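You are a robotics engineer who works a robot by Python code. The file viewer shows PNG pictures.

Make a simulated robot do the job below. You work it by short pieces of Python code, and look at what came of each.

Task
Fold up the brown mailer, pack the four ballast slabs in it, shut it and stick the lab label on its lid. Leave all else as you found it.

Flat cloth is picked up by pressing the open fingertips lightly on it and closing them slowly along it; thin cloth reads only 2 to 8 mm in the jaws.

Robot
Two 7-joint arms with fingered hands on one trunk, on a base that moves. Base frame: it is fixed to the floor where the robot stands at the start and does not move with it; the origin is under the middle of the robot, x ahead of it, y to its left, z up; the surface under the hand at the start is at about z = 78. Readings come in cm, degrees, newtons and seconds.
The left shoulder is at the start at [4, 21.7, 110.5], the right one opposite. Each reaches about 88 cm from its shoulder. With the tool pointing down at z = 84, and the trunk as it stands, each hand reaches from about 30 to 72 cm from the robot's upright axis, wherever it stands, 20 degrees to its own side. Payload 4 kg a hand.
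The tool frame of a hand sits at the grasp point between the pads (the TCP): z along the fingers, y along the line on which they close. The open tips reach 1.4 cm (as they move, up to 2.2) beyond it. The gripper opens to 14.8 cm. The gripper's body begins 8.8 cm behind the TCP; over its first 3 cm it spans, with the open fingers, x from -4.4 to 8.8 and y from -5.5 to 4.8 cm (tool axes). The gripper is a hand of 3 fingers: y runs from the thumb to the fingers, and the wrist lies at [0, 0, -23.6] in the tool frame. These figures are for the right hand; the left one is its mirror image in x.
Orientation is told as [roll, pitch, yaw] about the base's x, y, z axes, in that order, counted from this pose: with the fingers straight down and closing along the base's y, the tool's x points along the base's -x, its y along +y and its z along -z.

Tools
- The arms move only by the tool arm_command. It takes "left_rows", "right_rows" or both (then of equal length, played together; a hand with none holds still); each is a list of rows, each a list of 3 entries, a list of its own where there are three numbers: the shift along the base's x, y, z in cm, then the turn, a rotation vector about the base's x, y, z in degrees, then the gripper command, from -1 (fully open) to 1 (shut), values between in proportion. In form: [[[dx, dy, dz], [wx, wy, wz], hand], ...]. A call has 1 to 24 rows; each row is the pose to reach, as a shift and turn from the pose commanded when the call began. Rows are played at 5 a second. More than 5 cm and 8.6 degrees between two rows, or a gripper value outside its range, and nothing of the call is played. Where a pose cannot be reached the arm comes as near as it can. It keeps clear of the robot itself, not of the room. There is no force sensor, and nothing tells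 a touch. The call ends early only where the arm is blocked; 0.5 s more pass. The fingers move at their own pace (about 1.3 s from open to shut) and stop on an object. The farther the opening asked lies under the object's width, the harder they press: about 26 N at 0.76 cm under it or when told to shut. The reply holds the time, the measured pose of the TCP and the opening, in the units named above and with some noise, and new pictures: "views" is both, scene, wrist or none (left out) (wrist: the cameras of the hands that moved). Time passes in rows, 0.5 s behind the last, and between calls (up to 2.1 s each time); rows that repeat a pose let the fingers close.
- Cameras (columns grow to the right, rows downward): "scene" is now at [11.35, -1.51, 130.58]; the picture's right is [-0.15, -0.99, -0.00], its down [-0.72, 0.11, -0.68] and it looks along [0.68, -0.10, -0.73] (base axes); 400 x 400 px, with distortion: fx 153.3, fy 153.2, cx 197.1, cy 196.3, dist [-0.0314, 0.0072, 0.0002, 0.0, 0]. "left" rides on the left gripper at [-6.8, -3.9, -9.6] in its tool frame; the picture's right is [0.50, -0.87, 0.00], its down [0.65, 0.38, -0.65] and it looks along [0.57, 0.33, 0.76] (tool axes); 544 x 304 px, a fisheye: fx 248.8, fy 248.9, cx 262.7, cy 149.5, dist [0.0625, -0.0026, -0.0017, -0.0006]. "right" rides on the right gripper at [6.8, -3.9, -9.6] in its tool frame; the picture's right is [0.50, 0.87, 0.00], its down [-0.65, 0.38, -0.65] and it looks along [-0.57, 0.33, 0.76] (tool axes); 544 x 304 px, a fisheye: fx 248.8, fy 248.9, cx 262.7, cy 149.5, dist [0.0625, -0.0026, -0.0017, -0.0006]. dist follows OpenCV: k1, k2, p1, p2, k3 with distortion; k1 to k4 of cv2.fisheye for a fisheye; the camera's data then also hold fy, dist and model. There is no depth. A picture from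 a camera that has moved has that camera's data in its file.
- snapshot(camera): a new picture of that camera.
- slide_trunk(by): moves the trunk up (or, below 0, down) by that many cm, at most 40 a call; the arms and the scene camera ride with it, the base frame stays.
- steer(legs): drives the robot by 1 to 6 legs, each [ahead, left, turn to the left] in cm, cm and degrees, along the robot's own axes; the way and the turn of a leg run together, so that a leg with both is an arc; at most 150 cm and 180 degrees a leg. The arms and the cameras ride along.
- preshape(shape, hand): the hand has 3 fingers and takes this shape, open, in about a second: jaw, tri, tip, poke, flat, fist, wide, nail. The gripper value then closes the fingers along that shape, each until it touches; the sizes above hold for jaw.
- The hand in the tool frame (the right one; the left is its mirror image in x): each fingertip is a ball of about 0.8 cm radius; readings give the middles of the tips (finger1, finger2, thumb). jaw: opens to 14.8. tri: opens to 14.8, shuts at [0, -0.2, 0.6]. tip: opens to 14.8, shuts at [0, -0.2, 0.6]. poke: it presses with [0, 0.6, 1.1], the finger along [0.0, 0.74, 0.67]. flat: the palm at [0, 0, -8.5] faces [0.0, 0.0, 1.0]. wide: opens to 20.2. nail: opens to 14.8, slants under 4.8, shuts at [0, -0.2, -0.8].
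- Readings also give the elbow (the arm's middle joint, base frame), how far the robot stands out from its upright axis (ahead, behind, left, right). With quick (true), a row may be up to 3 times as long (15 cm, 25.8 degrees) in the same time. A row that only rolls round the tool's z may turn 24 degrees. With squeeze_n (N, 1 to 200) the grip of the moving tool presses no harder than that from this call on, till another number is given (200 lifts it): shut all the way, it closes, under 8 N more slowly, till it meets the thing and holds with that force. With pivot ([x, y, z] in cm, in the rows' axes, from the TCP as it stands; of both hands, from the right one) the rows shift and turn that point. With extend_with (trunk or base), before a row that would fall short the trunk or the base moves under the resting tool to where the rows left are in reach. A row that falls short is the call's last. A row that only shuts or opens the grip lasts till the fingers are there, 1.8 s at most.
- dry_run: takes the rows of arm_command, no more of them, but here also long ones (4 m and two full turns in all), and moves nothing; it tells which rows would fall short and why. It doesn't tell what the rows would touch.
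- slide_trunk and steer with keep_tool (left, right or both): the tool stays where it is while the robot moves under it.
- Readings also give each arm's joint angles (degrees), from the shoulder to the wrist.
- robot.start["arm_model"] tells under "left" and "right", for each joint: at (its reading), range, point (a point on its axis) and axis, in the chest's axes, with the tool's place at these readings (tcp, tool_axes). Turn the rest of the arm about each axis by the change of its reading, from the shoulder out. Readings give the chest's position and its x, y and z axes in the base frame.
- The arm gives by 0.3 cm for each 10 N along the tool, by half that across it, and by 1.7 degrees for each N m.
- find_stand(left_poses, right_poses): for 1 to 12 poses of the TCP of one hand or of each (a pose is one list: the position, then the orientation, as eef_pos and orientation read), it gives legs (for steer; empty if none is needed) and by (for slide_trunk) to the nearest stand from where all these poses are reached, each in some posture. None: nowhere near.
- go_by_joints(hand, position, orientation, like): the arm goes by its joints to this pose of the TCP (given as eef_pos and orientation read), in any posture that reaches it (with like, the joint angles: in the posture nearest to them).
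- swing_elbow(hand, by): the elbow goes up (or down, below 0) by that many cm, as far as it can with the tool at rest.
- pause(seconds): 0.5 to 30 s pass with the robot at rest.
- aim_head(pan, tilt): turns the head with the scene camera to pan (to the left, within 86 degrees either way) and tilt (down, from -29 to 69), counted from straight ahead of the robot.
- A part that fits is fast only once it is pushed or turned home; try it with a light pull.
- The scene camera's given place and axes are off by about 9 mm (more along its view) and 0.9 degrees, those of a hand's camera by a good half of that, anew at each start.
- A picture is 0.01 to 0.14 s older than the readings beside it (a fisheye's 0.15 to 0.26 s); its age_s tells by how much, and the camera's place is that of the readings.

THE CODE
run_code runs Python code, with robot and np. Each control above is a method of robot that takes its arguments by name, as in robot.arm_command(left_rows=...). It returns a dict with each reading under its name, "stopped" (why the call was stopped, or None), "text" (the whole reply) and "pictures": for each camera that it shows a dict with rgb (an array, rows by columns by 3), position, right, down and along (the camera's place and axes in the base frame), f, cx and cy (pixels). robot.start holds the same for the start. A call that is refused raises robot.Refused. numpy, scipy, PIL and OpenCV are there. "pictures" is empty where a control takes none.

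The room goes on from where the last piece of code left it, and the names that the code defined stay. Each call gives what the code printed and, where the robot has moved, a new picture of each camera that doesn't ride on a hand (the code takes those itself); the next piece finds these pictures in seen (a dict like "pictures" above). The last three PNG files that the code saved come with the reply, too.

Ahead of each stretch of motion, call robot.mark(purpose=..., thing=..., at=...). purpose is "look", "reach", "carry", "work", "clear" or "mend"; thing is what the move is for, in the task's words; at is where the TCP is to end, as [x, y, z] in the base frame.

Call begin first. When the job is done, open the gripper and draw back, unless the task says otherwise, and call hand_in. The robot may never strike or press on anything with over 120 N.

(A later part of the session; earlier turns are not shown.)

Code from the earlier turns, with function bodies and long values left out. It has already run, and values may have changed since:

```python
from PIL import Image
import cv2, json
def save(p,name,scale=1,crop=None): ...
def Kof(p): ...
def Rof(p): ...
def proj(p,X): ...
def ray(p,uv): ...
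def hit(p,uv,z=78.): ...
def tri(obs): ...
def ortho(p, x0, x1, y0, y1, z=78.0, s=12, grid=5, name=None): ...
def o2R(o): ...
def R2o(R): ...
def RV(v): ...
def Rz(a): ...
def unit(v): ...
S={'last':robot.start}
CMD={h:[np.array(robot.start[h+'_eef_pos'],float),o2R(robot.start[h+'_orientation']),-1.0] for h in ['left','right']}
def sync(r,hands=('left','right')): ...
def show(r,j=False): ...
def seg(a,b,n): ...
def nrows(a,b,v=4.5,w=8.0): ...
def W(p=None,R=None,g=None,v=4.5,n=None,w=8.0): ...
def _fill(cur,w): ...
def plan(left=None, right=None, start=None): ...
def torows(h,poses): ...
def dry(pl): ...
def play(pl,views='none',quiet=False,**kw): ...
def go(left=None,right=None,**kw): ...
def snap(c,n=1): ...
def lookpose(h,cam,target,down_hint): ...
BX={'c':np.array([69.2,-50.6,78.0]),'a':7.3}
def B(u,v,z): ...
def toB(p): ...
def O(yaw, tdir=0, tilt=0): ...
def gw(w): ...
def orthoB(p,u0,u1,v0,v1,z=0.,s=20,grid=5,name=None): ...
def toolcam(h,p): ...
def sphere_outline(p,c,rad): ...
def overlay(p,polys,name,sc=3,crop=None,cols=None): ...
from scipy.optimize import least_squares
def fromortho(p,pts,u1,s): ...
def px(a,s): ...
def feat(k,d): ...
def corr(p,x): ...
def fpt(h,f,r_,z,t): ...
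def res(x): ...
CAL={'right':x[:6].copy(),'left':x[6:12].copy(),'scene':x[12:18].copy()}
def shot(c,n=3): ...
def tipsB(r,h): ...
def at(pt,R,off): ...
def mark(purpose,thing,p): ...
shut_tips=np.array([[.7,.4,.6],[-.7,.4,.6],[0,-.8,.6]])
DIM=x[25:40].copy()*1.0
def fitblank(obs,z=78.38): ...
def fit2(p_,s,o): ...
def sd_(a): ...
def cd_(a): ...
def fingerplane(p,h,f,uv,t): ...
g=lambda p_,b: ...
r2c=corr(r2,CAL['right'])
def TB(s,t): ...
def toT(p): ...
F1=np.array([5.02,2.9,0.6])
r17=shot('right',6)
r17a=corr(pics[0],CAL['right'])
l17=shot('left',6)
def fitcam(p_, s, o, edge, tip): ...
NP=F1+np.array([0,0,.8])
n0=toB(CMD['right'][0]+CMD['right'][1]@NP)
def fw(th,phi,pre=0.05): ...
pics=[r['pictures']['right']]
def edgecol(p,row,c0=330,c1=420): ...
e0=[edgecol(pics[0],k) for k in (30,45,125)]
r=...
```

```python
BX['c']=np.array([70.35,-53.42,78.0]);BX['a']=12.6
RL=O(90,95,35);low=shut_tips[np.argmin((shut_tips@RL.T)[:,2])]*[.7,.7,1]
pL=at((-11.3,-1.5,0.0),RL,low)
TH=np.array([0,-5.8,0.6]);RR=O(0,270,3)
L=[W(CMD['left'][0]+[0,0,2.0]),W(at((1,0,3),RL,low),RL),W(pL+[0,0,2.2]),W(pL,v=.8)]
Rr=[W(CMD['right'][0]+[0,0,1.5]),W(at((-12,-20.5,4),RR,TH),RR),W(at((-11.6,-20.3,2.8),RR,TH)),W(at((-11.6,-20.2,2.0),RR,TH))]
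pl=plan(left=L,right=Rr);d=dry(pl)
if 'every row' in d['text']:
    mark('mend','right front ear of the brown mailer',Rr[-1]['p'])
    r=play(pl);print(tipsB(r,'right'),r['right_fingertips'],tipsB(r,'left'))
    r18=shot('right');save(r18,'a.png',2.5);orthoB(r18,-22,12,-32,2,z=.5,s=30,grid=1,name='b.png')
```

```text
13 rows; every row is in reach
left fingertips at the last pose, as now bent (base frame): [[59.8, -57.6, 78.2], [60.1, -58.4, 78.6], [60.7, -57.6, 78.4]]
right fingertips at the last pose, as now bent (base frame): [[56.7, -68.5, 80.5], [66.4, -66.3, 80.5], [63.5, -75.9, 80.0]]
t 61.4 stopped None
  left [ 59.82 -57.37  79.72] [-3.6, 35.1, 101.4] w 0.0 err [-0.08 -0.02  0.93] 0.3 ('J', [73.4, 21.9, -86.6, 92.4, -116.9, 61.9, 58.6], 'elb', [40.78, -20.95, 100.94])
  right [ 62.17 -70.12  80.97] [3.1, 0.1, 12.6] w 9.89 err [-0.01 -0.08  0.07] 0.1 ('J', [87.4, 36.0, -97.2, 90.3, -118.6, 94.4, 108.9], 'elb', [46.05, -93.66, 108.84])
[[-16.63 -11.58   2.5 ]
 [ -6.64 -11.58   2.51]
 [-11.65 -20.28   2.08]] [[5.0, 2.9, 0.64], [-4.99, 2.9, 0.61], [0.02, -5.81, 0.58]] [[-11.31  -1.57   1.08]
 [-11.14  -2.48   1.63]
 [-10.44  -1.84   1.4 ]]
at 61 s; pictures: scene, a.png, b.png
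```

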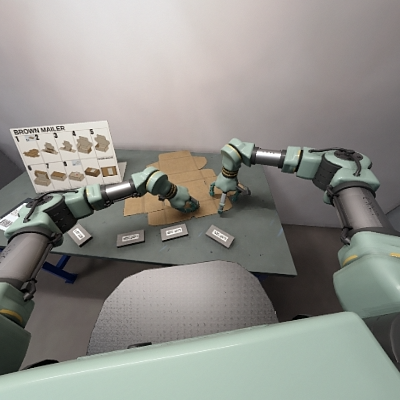

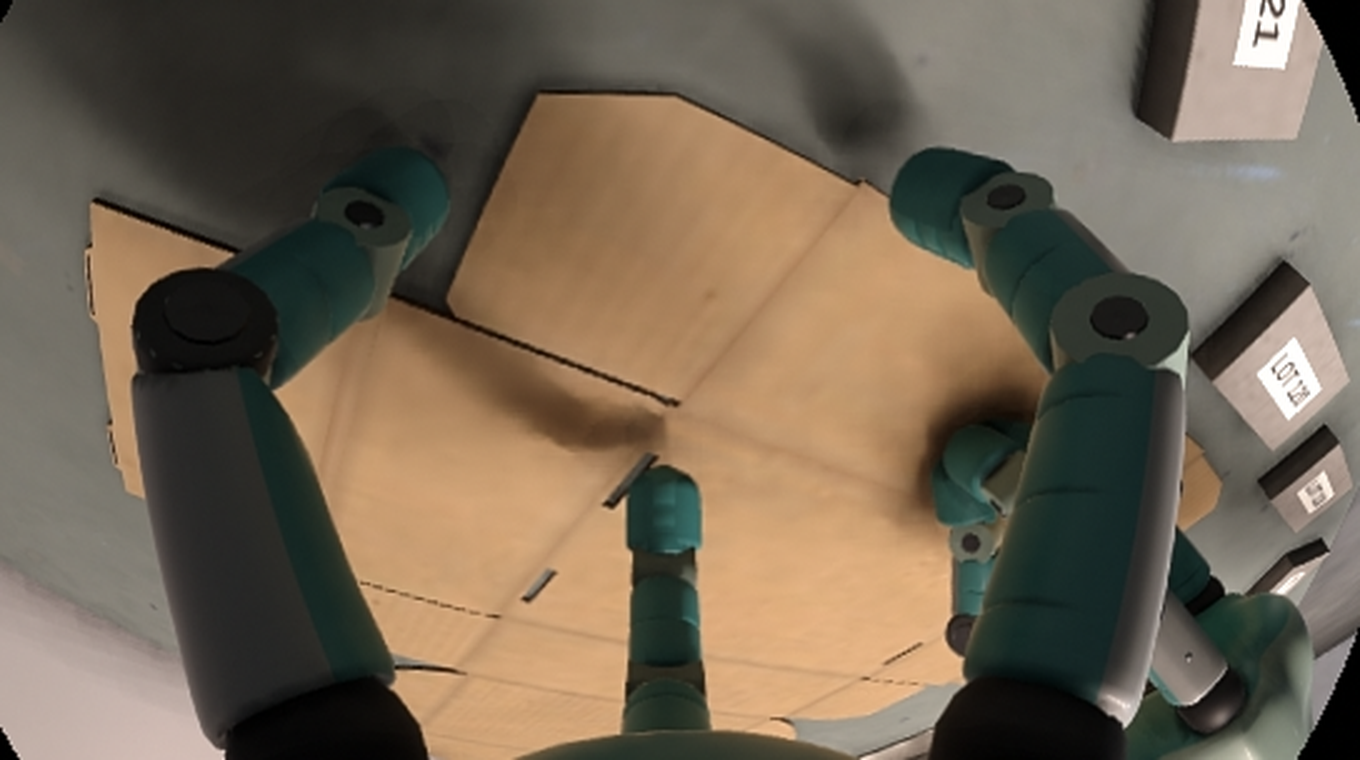

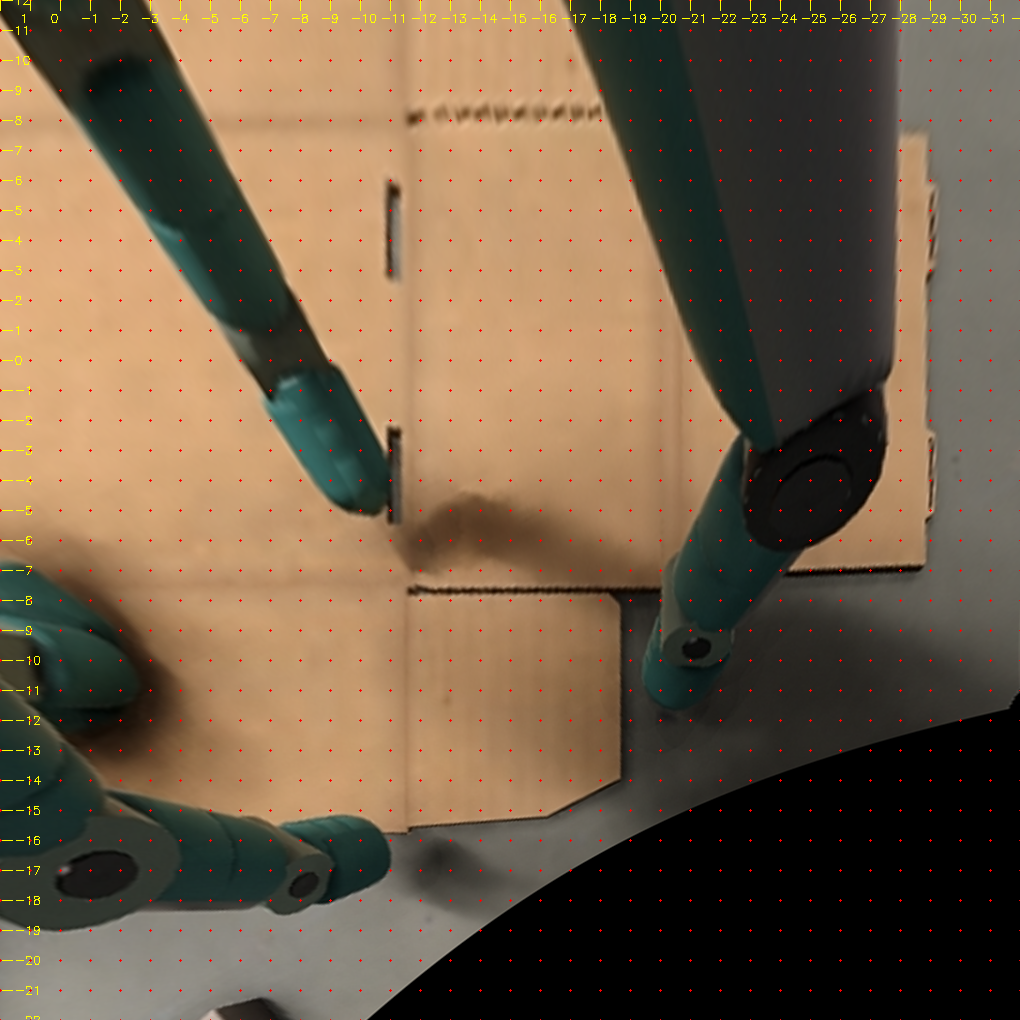

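```python
def ew(th,phi,pre,L=7.12,Hv=-11.55,u=-11.2):
    al=44-(phi-3)
    R=O(0,270,phi);return W(at((u,Hv-(L-pre)*cd_(th)-.8*cd_(al),0.4+(L-pre)*sd_(th)+.8*sd_(al)),R,TH),R)
ws=[W(at((-11.2,-20.0,0.6),RR,TH),v=.6),W(at((-11.2,-18.3,0.6),RR,TH),v=.45)]+[ew(*a) for a in [(1,7,1.0),(3,13,1.05),(4.5,20,1.05),(7,27,1.05)]]
mark('work','right front ear of the brown mailer',ws[-1]['p'])
r=go(right=ws,views='wrist');pics=[r['pictures']['right']];print(tipsB(r,'right'),r['right_fingertips'])
save(pics[0],'a.png',3)
```

```text
t 64.3 stopped None
  left [ 59.84 -57.37  79.71] [-3.5, 35.1, 101.6] w 0.0 err [-0.06 -0.02  0.92] 0.3 ('J', [73.4, 22.0, -86.6, 92.4, -116.8, 62.0, 58.6], 'elb', [40.78, -20.95, 100.94])
  right [ 62.27 -69.38  82.67] [27.3, 0.0, 12.6] w 10.03 err [-0.08 -0.41  0.09] 0.3 ('J', [78.4, 43.3, -83.6, 84.4, -100.1, 86.7, 94.6], 'elb', [42.96, -97.73, 105.67])
[[-16.37 -10.94   5.43]
 [ -6.38 -10.96   5.46]
 [-11.35 -18.74   1.4 ]] [[5.0, 2.9, 0.64], [-4.99, 2.9, 0.61], [-0.02, -5.88, 0.65]]
at 64 s; pictures: scene, a.png
```

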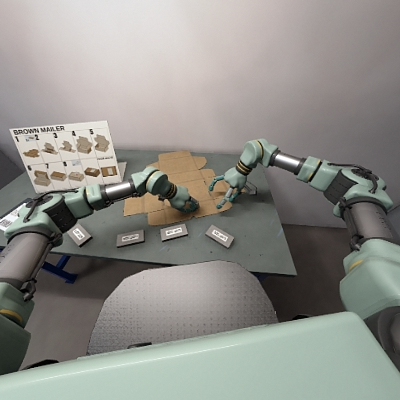

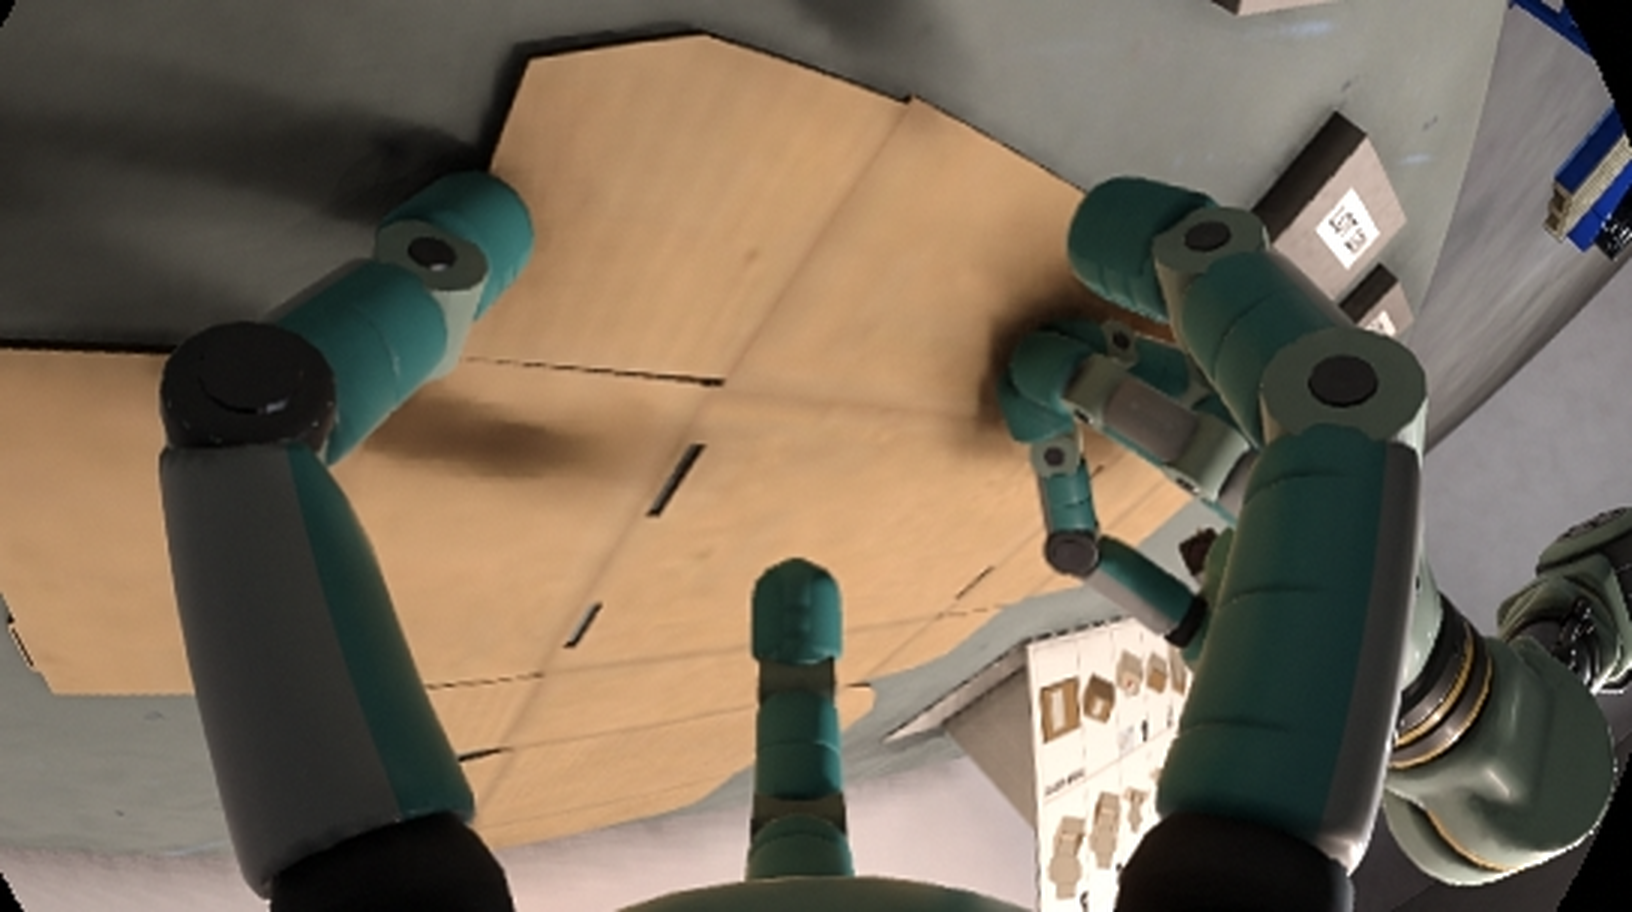

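```python
NP=TH+np.array([0,0,.8])
n0=toB(CMD['right'][0]+CMD['right'][1]@NP);print(n0)
def ew(th,phi,pre=0.0):
    R=O(0,270,phi);L=7.12
    return W(at((n0[0],n0[1]+L*(cd_(3)-cd_(th))+pre*cd_(th),n0[2]+L*(sd_(th)-sd_(3))-pre*sd_(th)),R,NP),R)
def edgecolL(p,row,c0=120,c1=230):
    a=p['rgb'][row-1:row+2,c0:c1].astype(float).mean(0);m=((a[:,0]-a[:,2])/(a.sum(1)+1)>0.12)&(a[:,0]>90)
    i=np.where(m)[0];return int(c0+(i.min() if len(i) else -1))
e0=[edgecolL(pics[0],k) for k in (35,50)];print(e0)
for grp in [[(5,33),(8,39),(12,45)],[(17,50),(23,50)],[(30,50),(37,50)],[(44,50),(52,50)]]:
    r=go(right=[ew(*a) for a in grp],views='wrist',quiet=True);pics.append(r['pictures']['right'])
    e=[edgecolL(pics[-1],k) for k in (35,50)]
    print(grp[-1],e,tipsB(r,'right')[2],r['right_fingertips'][2],np.round(np.array(r['right_eef_pos'])-CMD['right'][0],2),r['left_eef_pos'],r['right_joint angles'],r['stopped'])
    if max(abs(a-b) for a,b in zip(e,e0))>7 or r['stopped']: break
Image.fromarray(np.vstack([cv2.resize(p_['rgb'],None,fx=2,fy=2,interpolation=cv2.INTER_CUBIC) for p_ in pics[-3:]])).save('a.png')
```

```text
[-11.2  -17.96   0.7 ]
[171, 165]
(12, 45) [173, 168] [-11.19 -18.85   2.62] [0.02, -5.68, 0.64] [ 0.17 -0.56  0.2 ] [59.84, -57.37, 79.71] [72.2, 46.9, -75.4, 76.2, -84.5, 87.8, 78.5] None
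(23, 50) [173, 168] [-11.19 -18.57   3.66] [0.0, -5.72, 0.62] [ 0.15 -0.57 -0.03] [59.84, -57.38, 79.71] [71.5, 47.1, -73.6, 74.2, -80.9, 89.6, 75.2] None
(37, 50) [175, 169] [-11.33 -17.71   5.24] [0.06, -5.75, 0.56] [ 0.07 -0.53  0.03] [59.84, -57.38, 79.71] [72.9, 47.1, -73.3, 76.1, -81.1, 89.6, 78.1] None
(52, 50) [172, 167] [-11.27 -16.21   6.97] [0.0, -5.57, 0.61] [ 0.06 -0.5   0.34] [59.84, -57.38, 79.71] [73.9, 46.6, -72.8, 78.3, -81.2, 88.9, 81.4] None
at 69 s; pictures: scene, a.png
```

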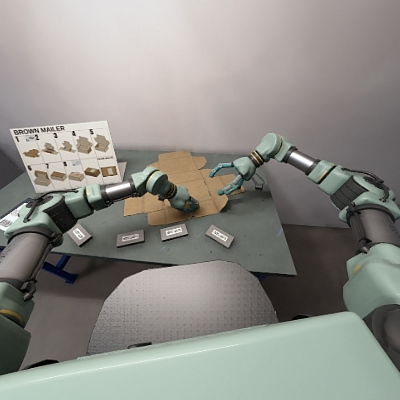

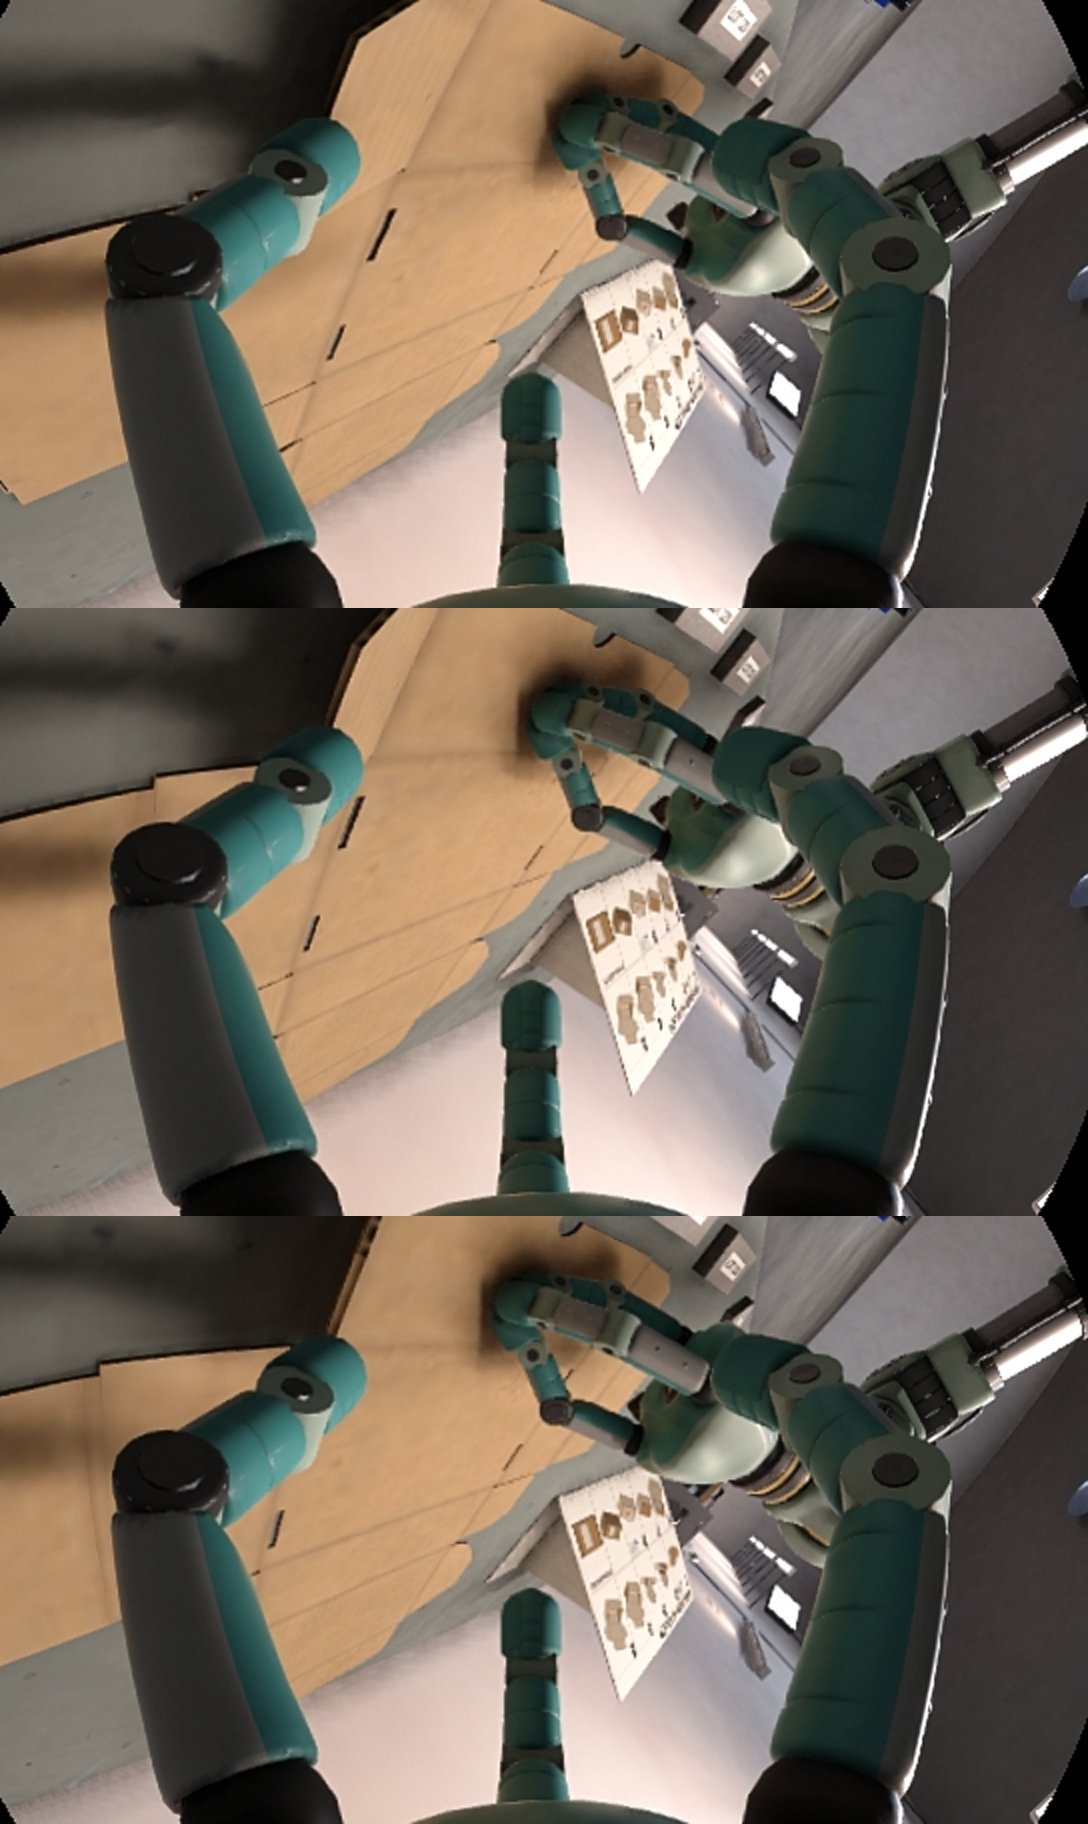

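```python
p=CMD['right'][0]
mark('clear','right front ear of the brown mailer',p+Rz(BX['a'])@np.array([-3,-3,2]))
r=go(right=[W(p+Rz(BX['a'])@np.array([0,-1.3,1.3])),W(p+Rz(BX['a'])@np.array([-3,-2.5,1.0]),O(10,250,30),v=2)])
r19=shot('right');save(r19,'a.png',2.5);l19=shot('left');save(l19,'b.png',2.5)
```

```text
t 70.6 stopped None
  left [ 59.85 -57.38  79.71] [-3.6, 35.0, 101.6] w 0.0 err [-0.05 -0.03  0.92] 0.2 ('J', [73.7, 22.0, -86.5, 92.5, -116.6, 62.2, 58.6], 'elb', [41.11, -20.61, 101.06])
  right [ 59.96 -71.44  90.2 ] [26.9, -14.4, 18.9] w 10.0 err [ 0.18 -0.2  -0.08] 0.4 ('J', [83.6, 54.5, -80.3, 102.4, -100.6, 81.6, 95.2], 'elb', [38.97, -103.71, 108.14])
at 71 s; pictures: scene, a.png, b.png
```

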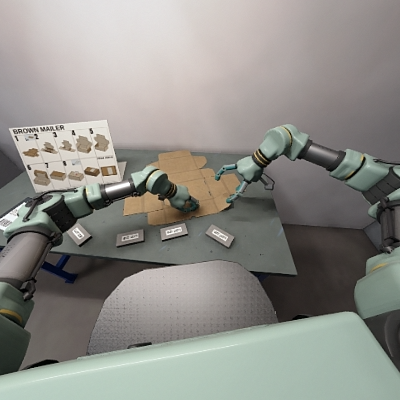

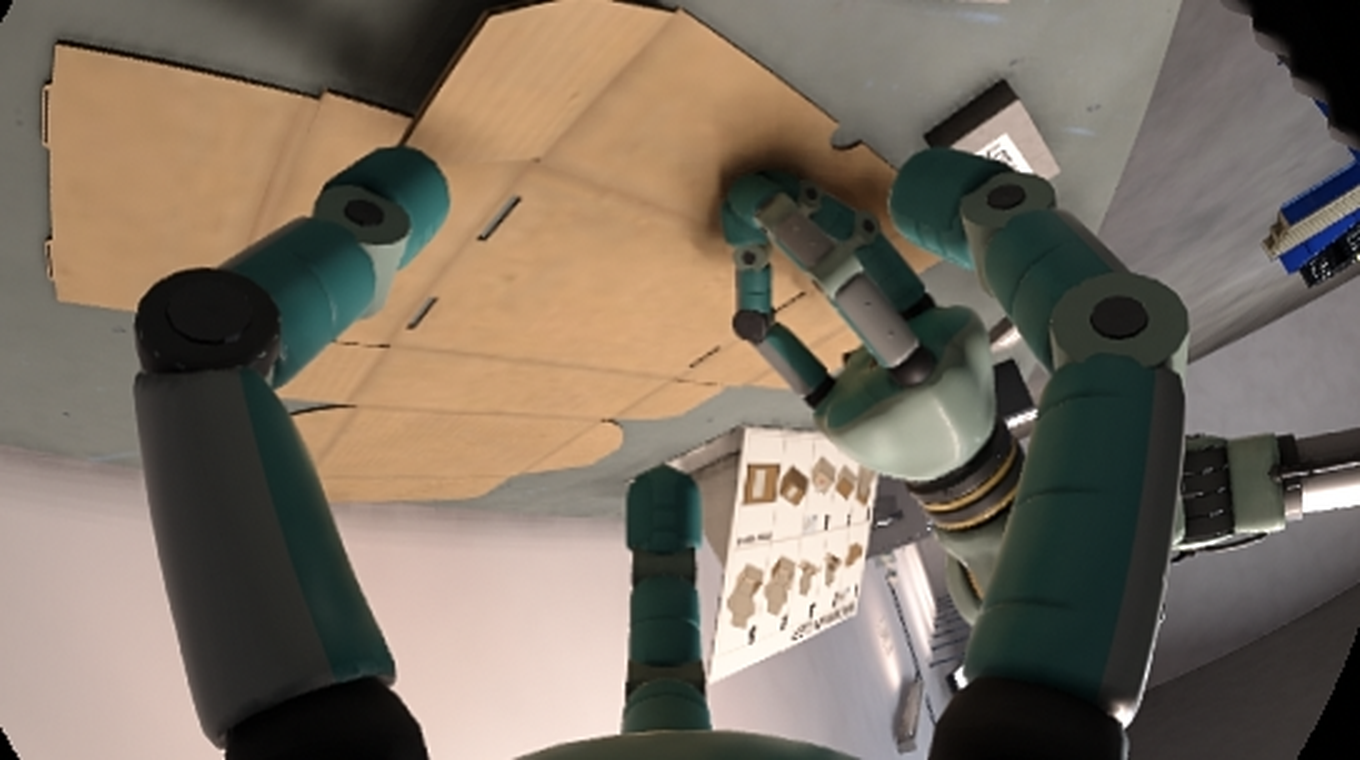

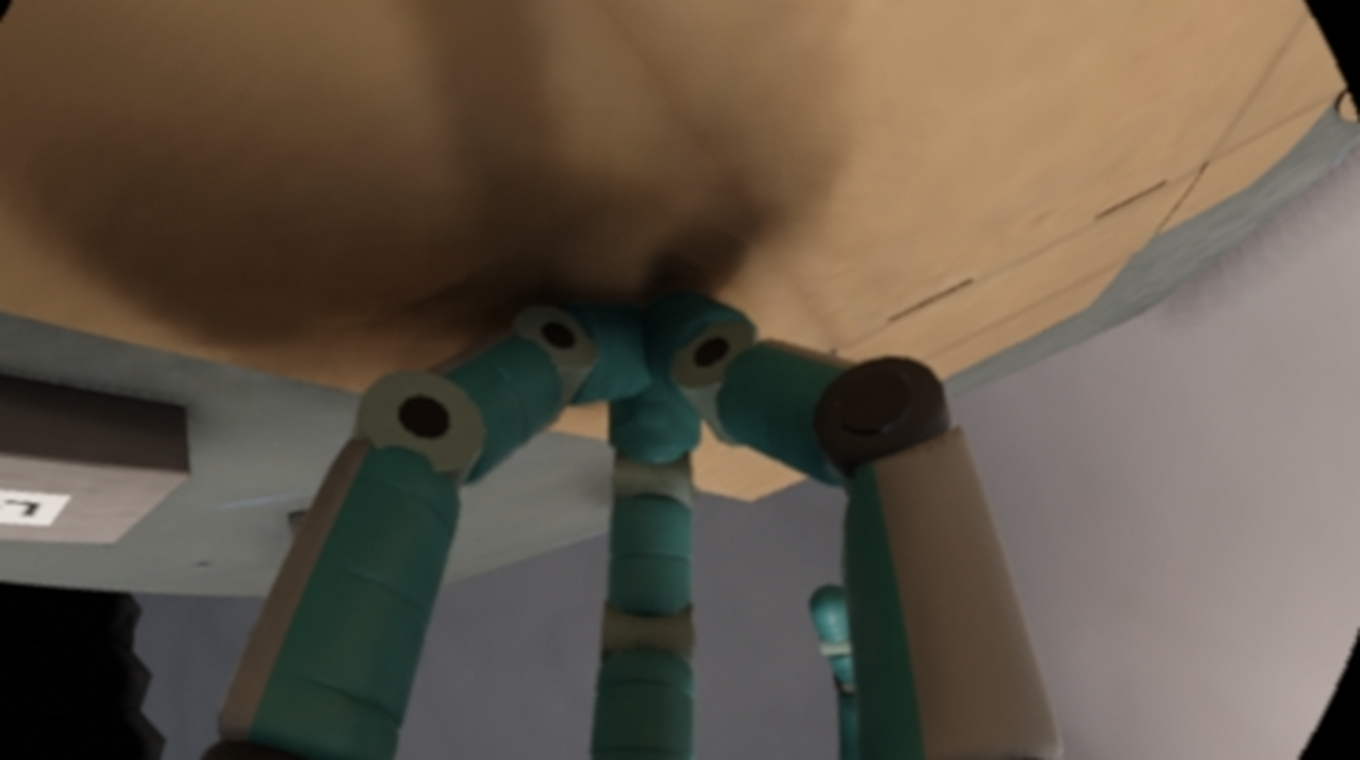

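```python
sv=dict(BX);BX['c']=np.array([69.12,-50.24,78.0]);BX['a']=8.2
a=orthoB(r2c,5,42,-24,24,z=.48,s=25,grid=1);Image.fromarray(a).save('a.png');BX.update(sv)
UH=7.7;VH=11.55
def mirror(P_,su=1,sv_=1): return [(su*u,sv_*v) for u,v in P_]
ear=[(8.0,VH),(8.0,18.3),(8.4,18.7),(14.2,18.7),(15.45,16.3),(15.8,VH)]
dust=[(16.3,10.8),(16.6,12.6),(17.5,14.4),(19.5,16.4),(22.3,18.2),(27.8,18.2),(30.4,10.8)]
PAN={'base':(None,None,None,[(-UH,-VH),(-UH,VH),(UH,VH),(UH,-VH)]),
 'F':('base',(-UH,0),(0,1),[(-UH,-VH),(-15.97,-VH),(-15.97,-1.1),(-14.9,0),(-15.97,1.1),(-15.97,VH),(-UH,VH)]),
 'K':('base',(UH,0),(0,-1),[(UH,-VH),(16.0,-VH),(16.0,VH),(UH,VH)]),
 'lid':('K',(16.0,0),(0,-1),[(16,-10.8),(31.0,-10.8),(31.0,10.8),(16,10.8)]),
 'tuck':('lid',(31.0,0),(0,-1),[(31,-10.4),(37.2,-10.4),(38.7,-8.9),(38.7,8.9),(37.2,10.4),(31,10.4)])}
for n_,s_ in (('L',1),('R',-1)):
    PAN['FE'+n_]=('F',(0,s_*VH),(s_,0),mirror(ear,-1,s_));PAN['KE'+n_]=('K',(0,s_*VH),(s_,0),mirror(ear,1,s_))
    PAN['D'+n_]=('lid',(0,s_*10.8),(s_,0),mirror(dust,1,s_))
    PAN['S'+n_]=('base',(0,s_*VH),(s_,0),mirror([(-7.8,VH),(-7.8,19.95),(7.8,19.95),(7.8,VH)],1,s_))
    PAN['T'+n_]=('S'+n_,(0,s_*19.95),(s_,0),mirror([(-7.2,19.95),(-7.2,20.6),(7.2,20.6),(7.2,19.95)],1,s_))
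    PAN['I'+n_]=('T'+n_,(0,s_*20.6),(s_,0),mirror([(-7.2,20.6),(-7.13,28.85),(7.13,28.85),(7.2,20.6)],1,s_))
ANG={k:0. for k in PAN};ZH=0.3
def pT(k,A):
    par,o,ax,_=PAN[k]
    if par is None: return np.eye(3),np.zeros(3)
    Rp,tp=pT(par,A);R=RV(np.array([*ax,0])*A[k]);o=np.array([*o,ZH])
    return Rp@R,Rp@(o-R@o)+tp
def ppt(k,u,v,A=None,w=0.):
    R,t=pT(k,A or ANG);return R@np.array([u,v,ZH+w])+t     # box frame
def polysB(A=None): return {k:np.array([ppt(k,u,v,A) for u,v in PAN[k][3]]) for k in PAN}
def dense(Q,n=8):
    Q=np.vstack([Q,Q[:1]]);return np.vstack([np.linspace(Q[i],Q[i+1],n) for i in range(len(Q)-1)])
def drawm(p,name,sc=2.5,crop=None,A=None,keys=None):
    pl_=[]
    for k,Q in polysB(A).items():
        if keys and k not in keys: continue
        X=np.array([B(*q) for q in dense(Q)]);ok=((X-p['position'])@p['along'])/np.linalg.norm(X-p['position'],axis=1)>0.25
        uv=proj(p,X)
        for g_ in np.split(np.arange(len(X)),np.where(np.diff(ok))[0]+1):
            if ok[g_[0]] and len(g_)>1: pl_.append(uv[g_])
    overlay(p,pl_,name,sc,crop)
def fitm(obs,free=(),pose=True,apply=True,zfree=False):
    # obs: (picture, scale, [(panel,u,v,(col,row))], optional crop origin)
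    free=list(free);c0=BX['c'].copy();a0=BX['a']
    def f(q):
        A=dict(ANG);A.update(zip(free,q[3:3+len(free)]));e=[];dz=q[3+len(free):]
        for i,ob in enumerate(obs):
            p_,s,o=ob[:3];org=np.array(ob[3][:2]) if len(ob)>3 else 0
            X=np.array([ppt(k,u,v,A) for k,u,v,_ in o])@Rz(a0+q[2]).T+c0+[q[0],q[1],dz[i]]
            e+=list((proj(p_,X)-np.array([px(w,s)+org for *_,w in o])).ravel()*(1 if p_['model']=='fisheye' else 1.5))
        e+=list(q[:3]*(0.05 if pose else 50))+list((dz-0.15)/0.25)+[(q[3+i]-ANG[k])*0.005 for i,k in enumerate(free)]
        return np.array(e)
    so=least_squares(f,[0,0,0]+[ANG[k] for k in free]+[0.15]*len(obs),loss='soft_l1');q=so.x
    print('pose',c0[:2]+q[:2],round(a0+q[2],2),dict(zip(free,np.round(q[3:3+len(free)],1).tolist())),'dz',q[3+len(free):],'res',np.round(so.fun[:-3-len(obs)-len(free)],1))
    if apply:
        BX['c']=c0+[q[0],q[1],0];BX['a']=a0+q[2];ANG.update(zip(free,q[3:3+len(free)]))
ANG['FER']=25
fitm([(r19,2.5,[('F',-15.97,-VH,(680,9)),('base',-5.64,-11.18,(518,200)),('base',-2.45,-11.18,(482,237)),('base',2.45,-11.18,(435,300)),('base',5.64,-11.18,(411,326)),('IR',-7.13,-28.85,(57,46)),('IR',7.13,-28.85,(58,300)),('SR',-7.8,-20.1,(327,93)),('FER',-14.2,-18.7,(489,14)),('base',5.64,11.18,(690,366)),('base',2.45,11.18,(719,347))])],['FER'])
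drawm(r19,'b.png')
```

```text
pose [ 70.66 -53.65] 12.87 {'FER': 24.9} dz [0.22] res [ 0.2  0.4 -0.  -1.1 -0.4  1.5 -0.1 -1.2 -0.2  0.8  0.2 -1.2  0.7 -0.6 -0.2 -0.  -0.7  0.4  0.5  0.6  0.9  0.6]
at 71 s; pictures: a.png, b.png
```

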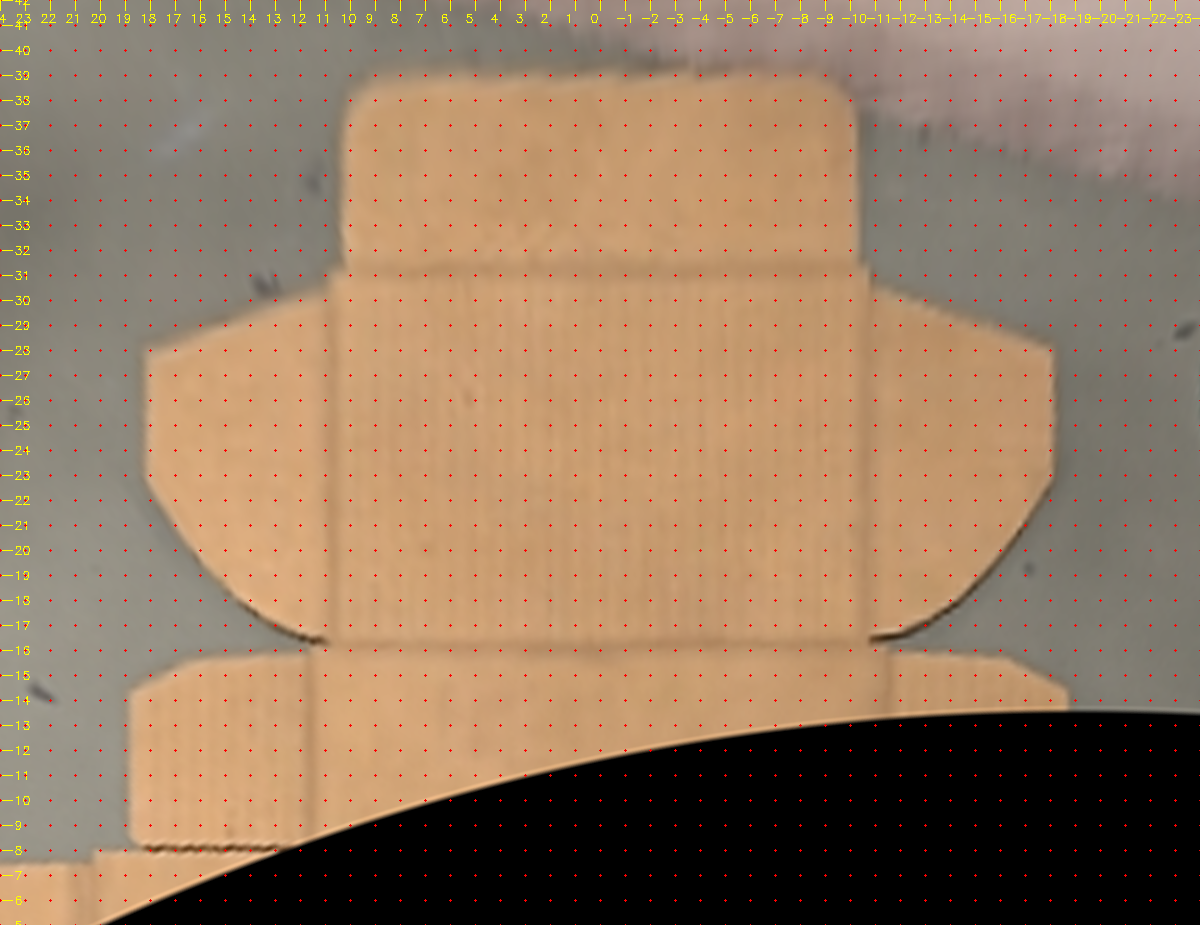

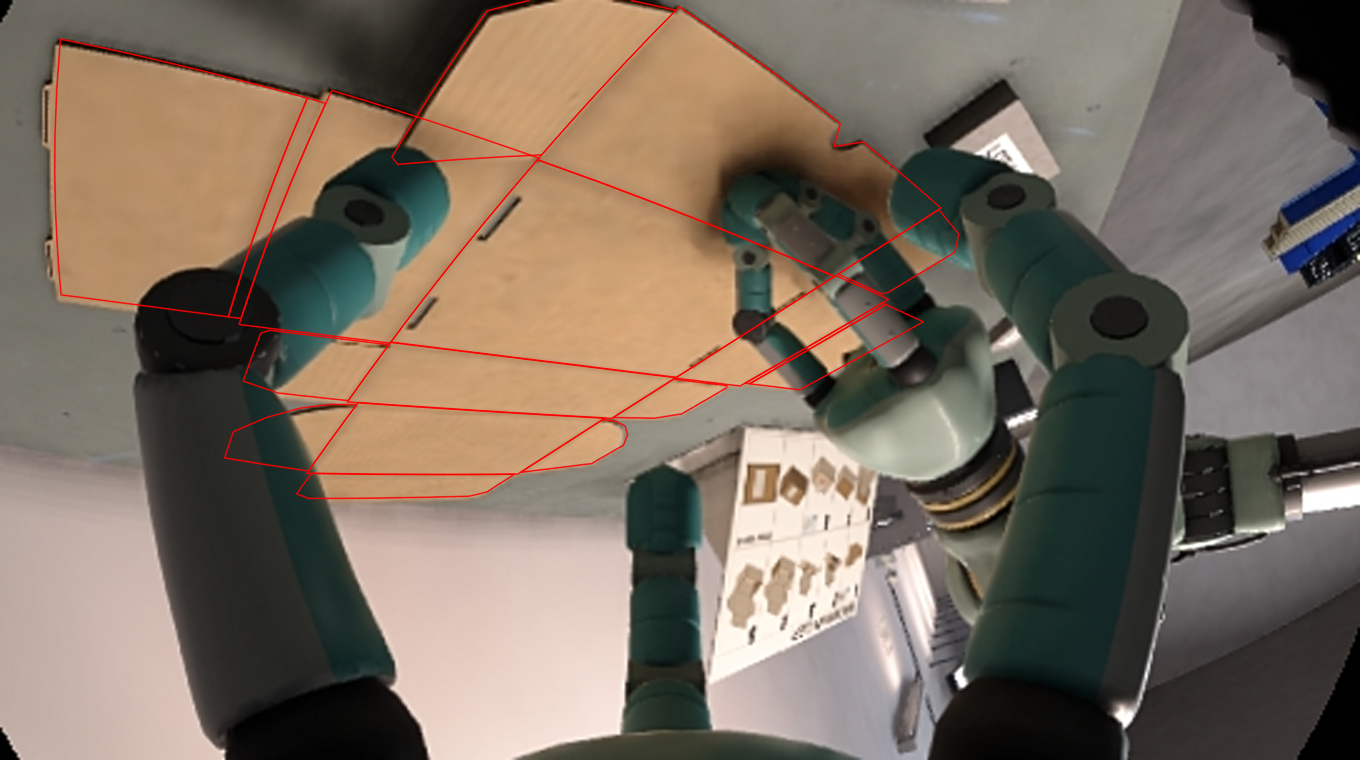

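```python
dust=[(16.3,10.8),(16.6,12.2),(17.3,13.6),(19.5,15.9),(22.9,18.2),(28.0,18.2),(30.6,10.8)]
for n_,s_ in (('L',1),('R',-1)): PAN['D'+n_]=('lid',(0,s_*10.7),(s_,0),mirror(dust,1,s_))
PAN['K']=('base',(UH,0),(0,-1),[(UH,-VH),(16.1,-VH),(16.1,VH),(UH,VH)])
PAN['lid']=('K',(16.1,0),(0,-1),[(16.1,-10.8),(31.2,-10.8),(31.2,10.8),(16.1,10.8)])
PAN['tuck']=('lid',(31.2,0),(0,-1),[(31.2,-10.3),(37.5,-10.3),(38.9,-8.9),(38.9,8.9),(37.5,10.3),(31.2,10.3)])
BX['c']=np.array([70.58,-53.58,78.0]);BX['a']=12.8
RL=O(90,100,35);low=shut_tips[np.argmin((shut_tips@RL.T)[:,2])]*[.7,.7,1]
pL=at((4.2,0,0.2),RL,low)
F1=np.array([3.72,2.15,0.35]);RR=O(50,200,38)
L=[W(CMD['left'][0]+[0,0,2.2]),W(pL+[0,0,2.4],RL),W(pL,v=.8)]
Rr=[W(CMD['right'][0]+Rz(BX['a'])@np.array([-2,1,0]),O(18,240,32)),W(at((-18.2,-17.6,3.2),RR,F1),RR,gw(7)),W(at((-17.2,-17.2,1.4),RR,F1))]
def fo(th,rad,v,R=None):
    R=RR if R is None else R
    return W(at((-7.7-rad*cd_(th)-sd_(th),v,0.3+rad*sd_(th)-cd_(th)),R,F1),R)
nxt=[W(at((-14.8,-16.8,1.15),RR,F1),v=1.2),W(at((-14.8,-9.3,1.2),RR,F1),v=1.5)]+[fo(t,max(6.6,7-(t-15)*.02),-9) for t in range(25,126,10)]
pl=plan(left=L,right=Rr);d=dry(plan(left=L,right=Rr+nxt))
if 'every row' in d['text']:
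    mark('reach','front wall of the brown mailer',Rr[-1]['p'])
    r=play(pl);print(tipsB(r,'right'),r['right_fingertips'],tipsB(r,'left'))
    r20=shot('right');drawm(r20,'a.png')
```

```text
31 rows; every row is in reach
left fingertips at the last pose, as now bent (base frame): [[74.7, -52.9, 78.4], [75.1, -53.7, 78.8], [75.7, -52.8, 78.6]]
right fingertips at the last pose, as now bent (base frame): [[67.1, -64.1, 83.2], [70.2, -56.2, 88.5], [75.6, -64.6, 88.5]]
t 73.4 stopped None
  left [ 74.96 -52.64  79.66] [-6.8, 34.5, 100.8] w 0.0 err [0.07 0.02 0.66] 0.2 ('J', [76.8, 7.7, -81.9, 42.8, -97.6, 68.3, 15.0], 'elb', [43.69, -29.28, 102.34])
  right [ 60.25 -72.63  82.35] [-21.3, -32.2, 69.2] w 7.05 err [-0.03 -0.18  0.03] 0.2 ('J', [75.6, 59.3, -91.0, 124.0, -148.8, 64.2, 91.1], 'elb', [36.3, -105.52, 105.35])
[[-17.16 -17.34   1.29]
 [-13.66 -12.19   5.32]
 [-11.08 -19.04   5.2 ]] [[3.71, 2.15, 0.53], [-3.7, 2.05, 0.47], [-0.02, -4.27, 0.6]] [[ 4.28 -0.2   1.12]
 [ 4.46 -1.08  1.44]
 [ 5.2  -0.33  1.37]]
at 73 s; pictures: scene, a.png
```

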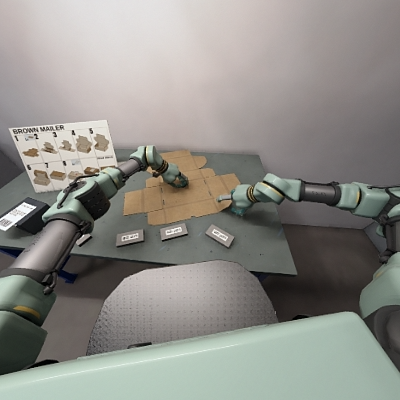

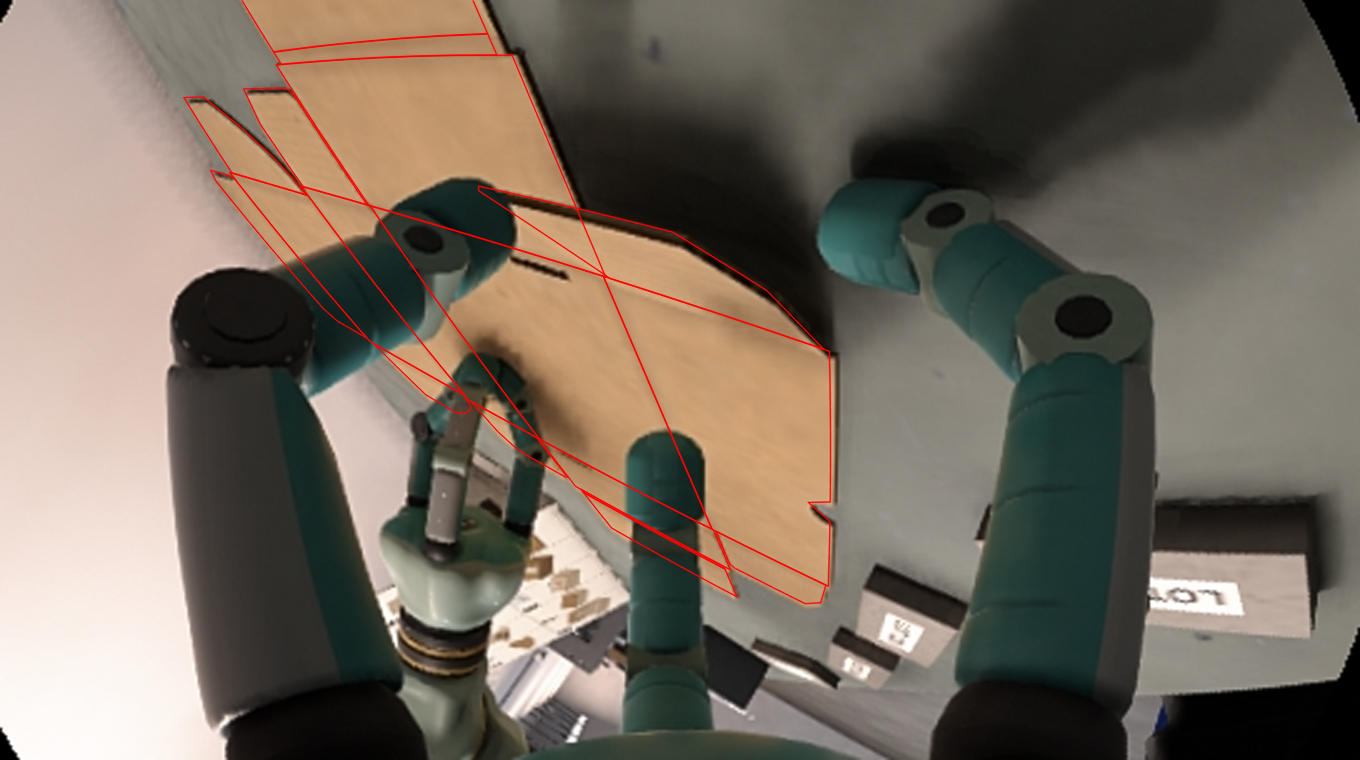

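```python
F1=np.array([3.72,2.15,0.53])
ws=[W(at((-14.6,-16.8,1.15),RR,F1),v=1.3),W(at((-14.7,-9.5,1.2),RR,F1),v=1.5)]
mark('work','front wall of the brown mailer',fo(65,6.6,-9)['p'])
r=go(right=ws,views='wrist');pics=[r['pictures']['right']];print(tipsB(r,'right'),r['right_fingertips'])
A=dict(ANG);A['F']=15;drawm(corr(pics[0],CAL['right']),'a.png',A=A)
```

```text
t 75.5 stopped None
  left [ 75.12 -52.54  79.68] [-7.1, 34.5, 100.7] w 0.0 err [0.23 0.12 0.68] 0.2 ('J', [76.6, 7.7, -81.8, 42.5, -97.6, 68.0, 14.8], 'elb', [43.83, -29.59, 102.54])
  right [ 60.89 -64.86  82.11] [-21.2, -32.1, 69.4] w 7.05 err [-0.03 -0.42 -0.15] 0.5 ('J', [75.8, 46.4, -91.2, 121.9, -156.5, 73.5, 97.3], 'elb', [41.89, -99.83, 103.78])
[[-15.09 -10.17   0.86]
 [-11.49  -4.63   4.94]
 [ -8.72 -11.59   4.95]] [[4.12, 2.22, 0.48], [-3.64, 2.28, 0.52], [-0.02, -4.27, 0.6]]
at 75 s; pictures: scene, a.png
```

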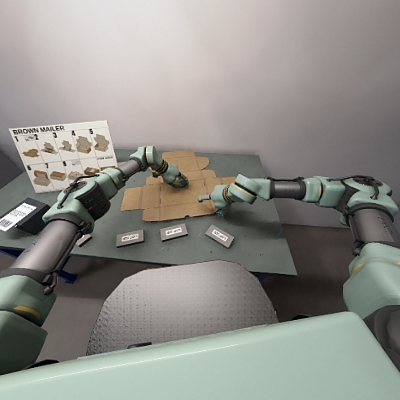

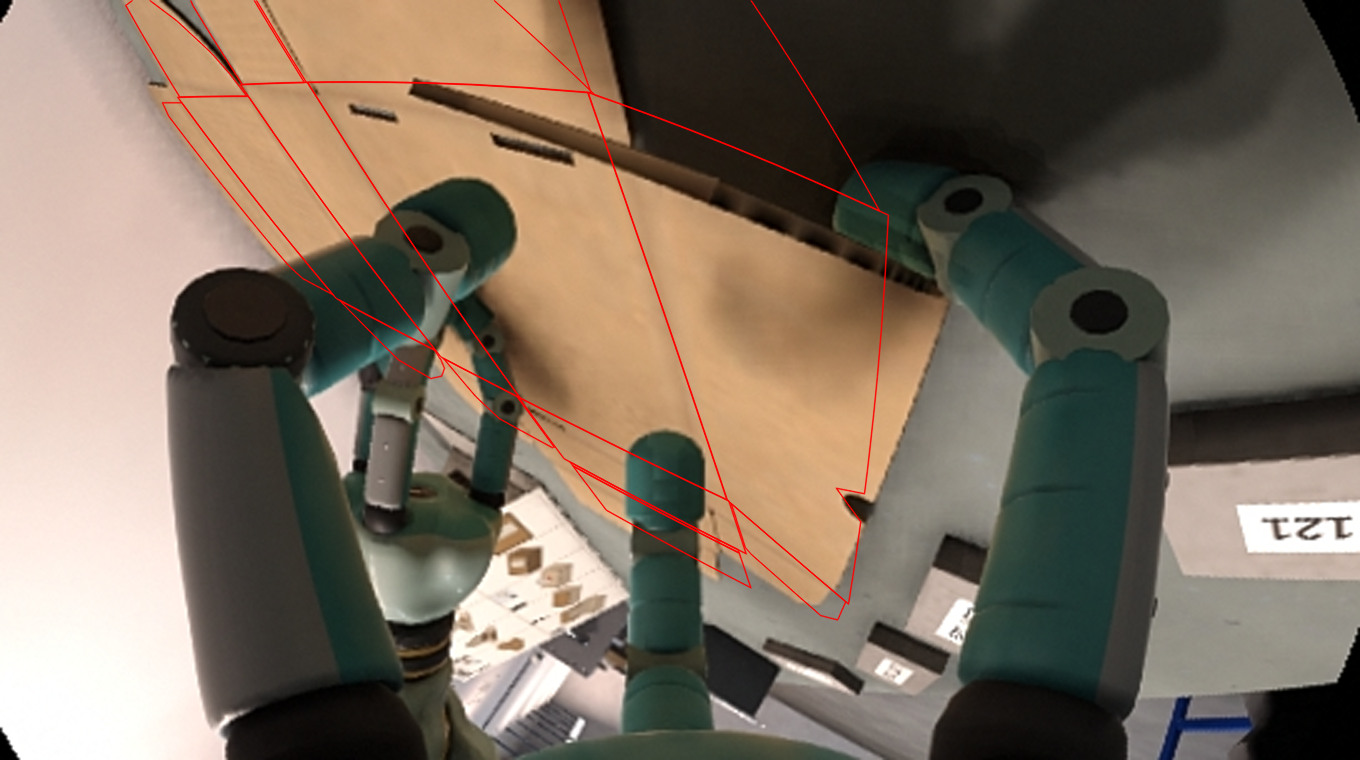

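```python
r21=shot('right');s21=shot('scene',5)
ANG['F']=10;ANG['FER']=45;BX['a']=8
fitm([(r21,2.5,[('base',-5.64,-11.18,(572,158)),('base',-2.45,-11.18,(494,140)),('base',2.45,-11.18,(396,117)),('base',5.64,-11.18,(351,108)),('base',7.87,-11.6,(317,92)),('FER',-8.2,-18.55,(412,94)),('FER',-14.2,-18.7,(713,198)),('F',-15.97,-VH,(944,298)),('F',-15.97,1.1,(862,522)),('IL',-7.13,28.85,(718,581)),('base',2.45,11.18,(564,428))])],['FER','F'])
drawm(r21,'a.png');drawm(s21,'b.png',6,(100,130,290,260))
print(tipsB(S['last'],'right'),tipsB(S['last'],'left'))
```

```text
pose [ 70.63 -52.29] 7.35 {'FER': 42.0, 'F': 5.8} dz [0.12] res [-0.2  0.8 -1.  -0.2  0.5  0.2 -0.3 -0.2  0.2  0.7 -0.2 -0.7 -0.   0.3  0.2  0.3  0.4 -1.1  0.3 -1.5  0.6 -0.8]
[[-14.27 -12.83   0.86]
 [-11.21  -6.98   4.94]
 [ -7.8  -13.64   4.95]] [[ 4.28 -0.98  1.1 ]
 [ 4.52 -1.79  1.53]
 [ 5.16 -1.03  1.4 ]]
at 75 s; pictures: a.png, b.png
```

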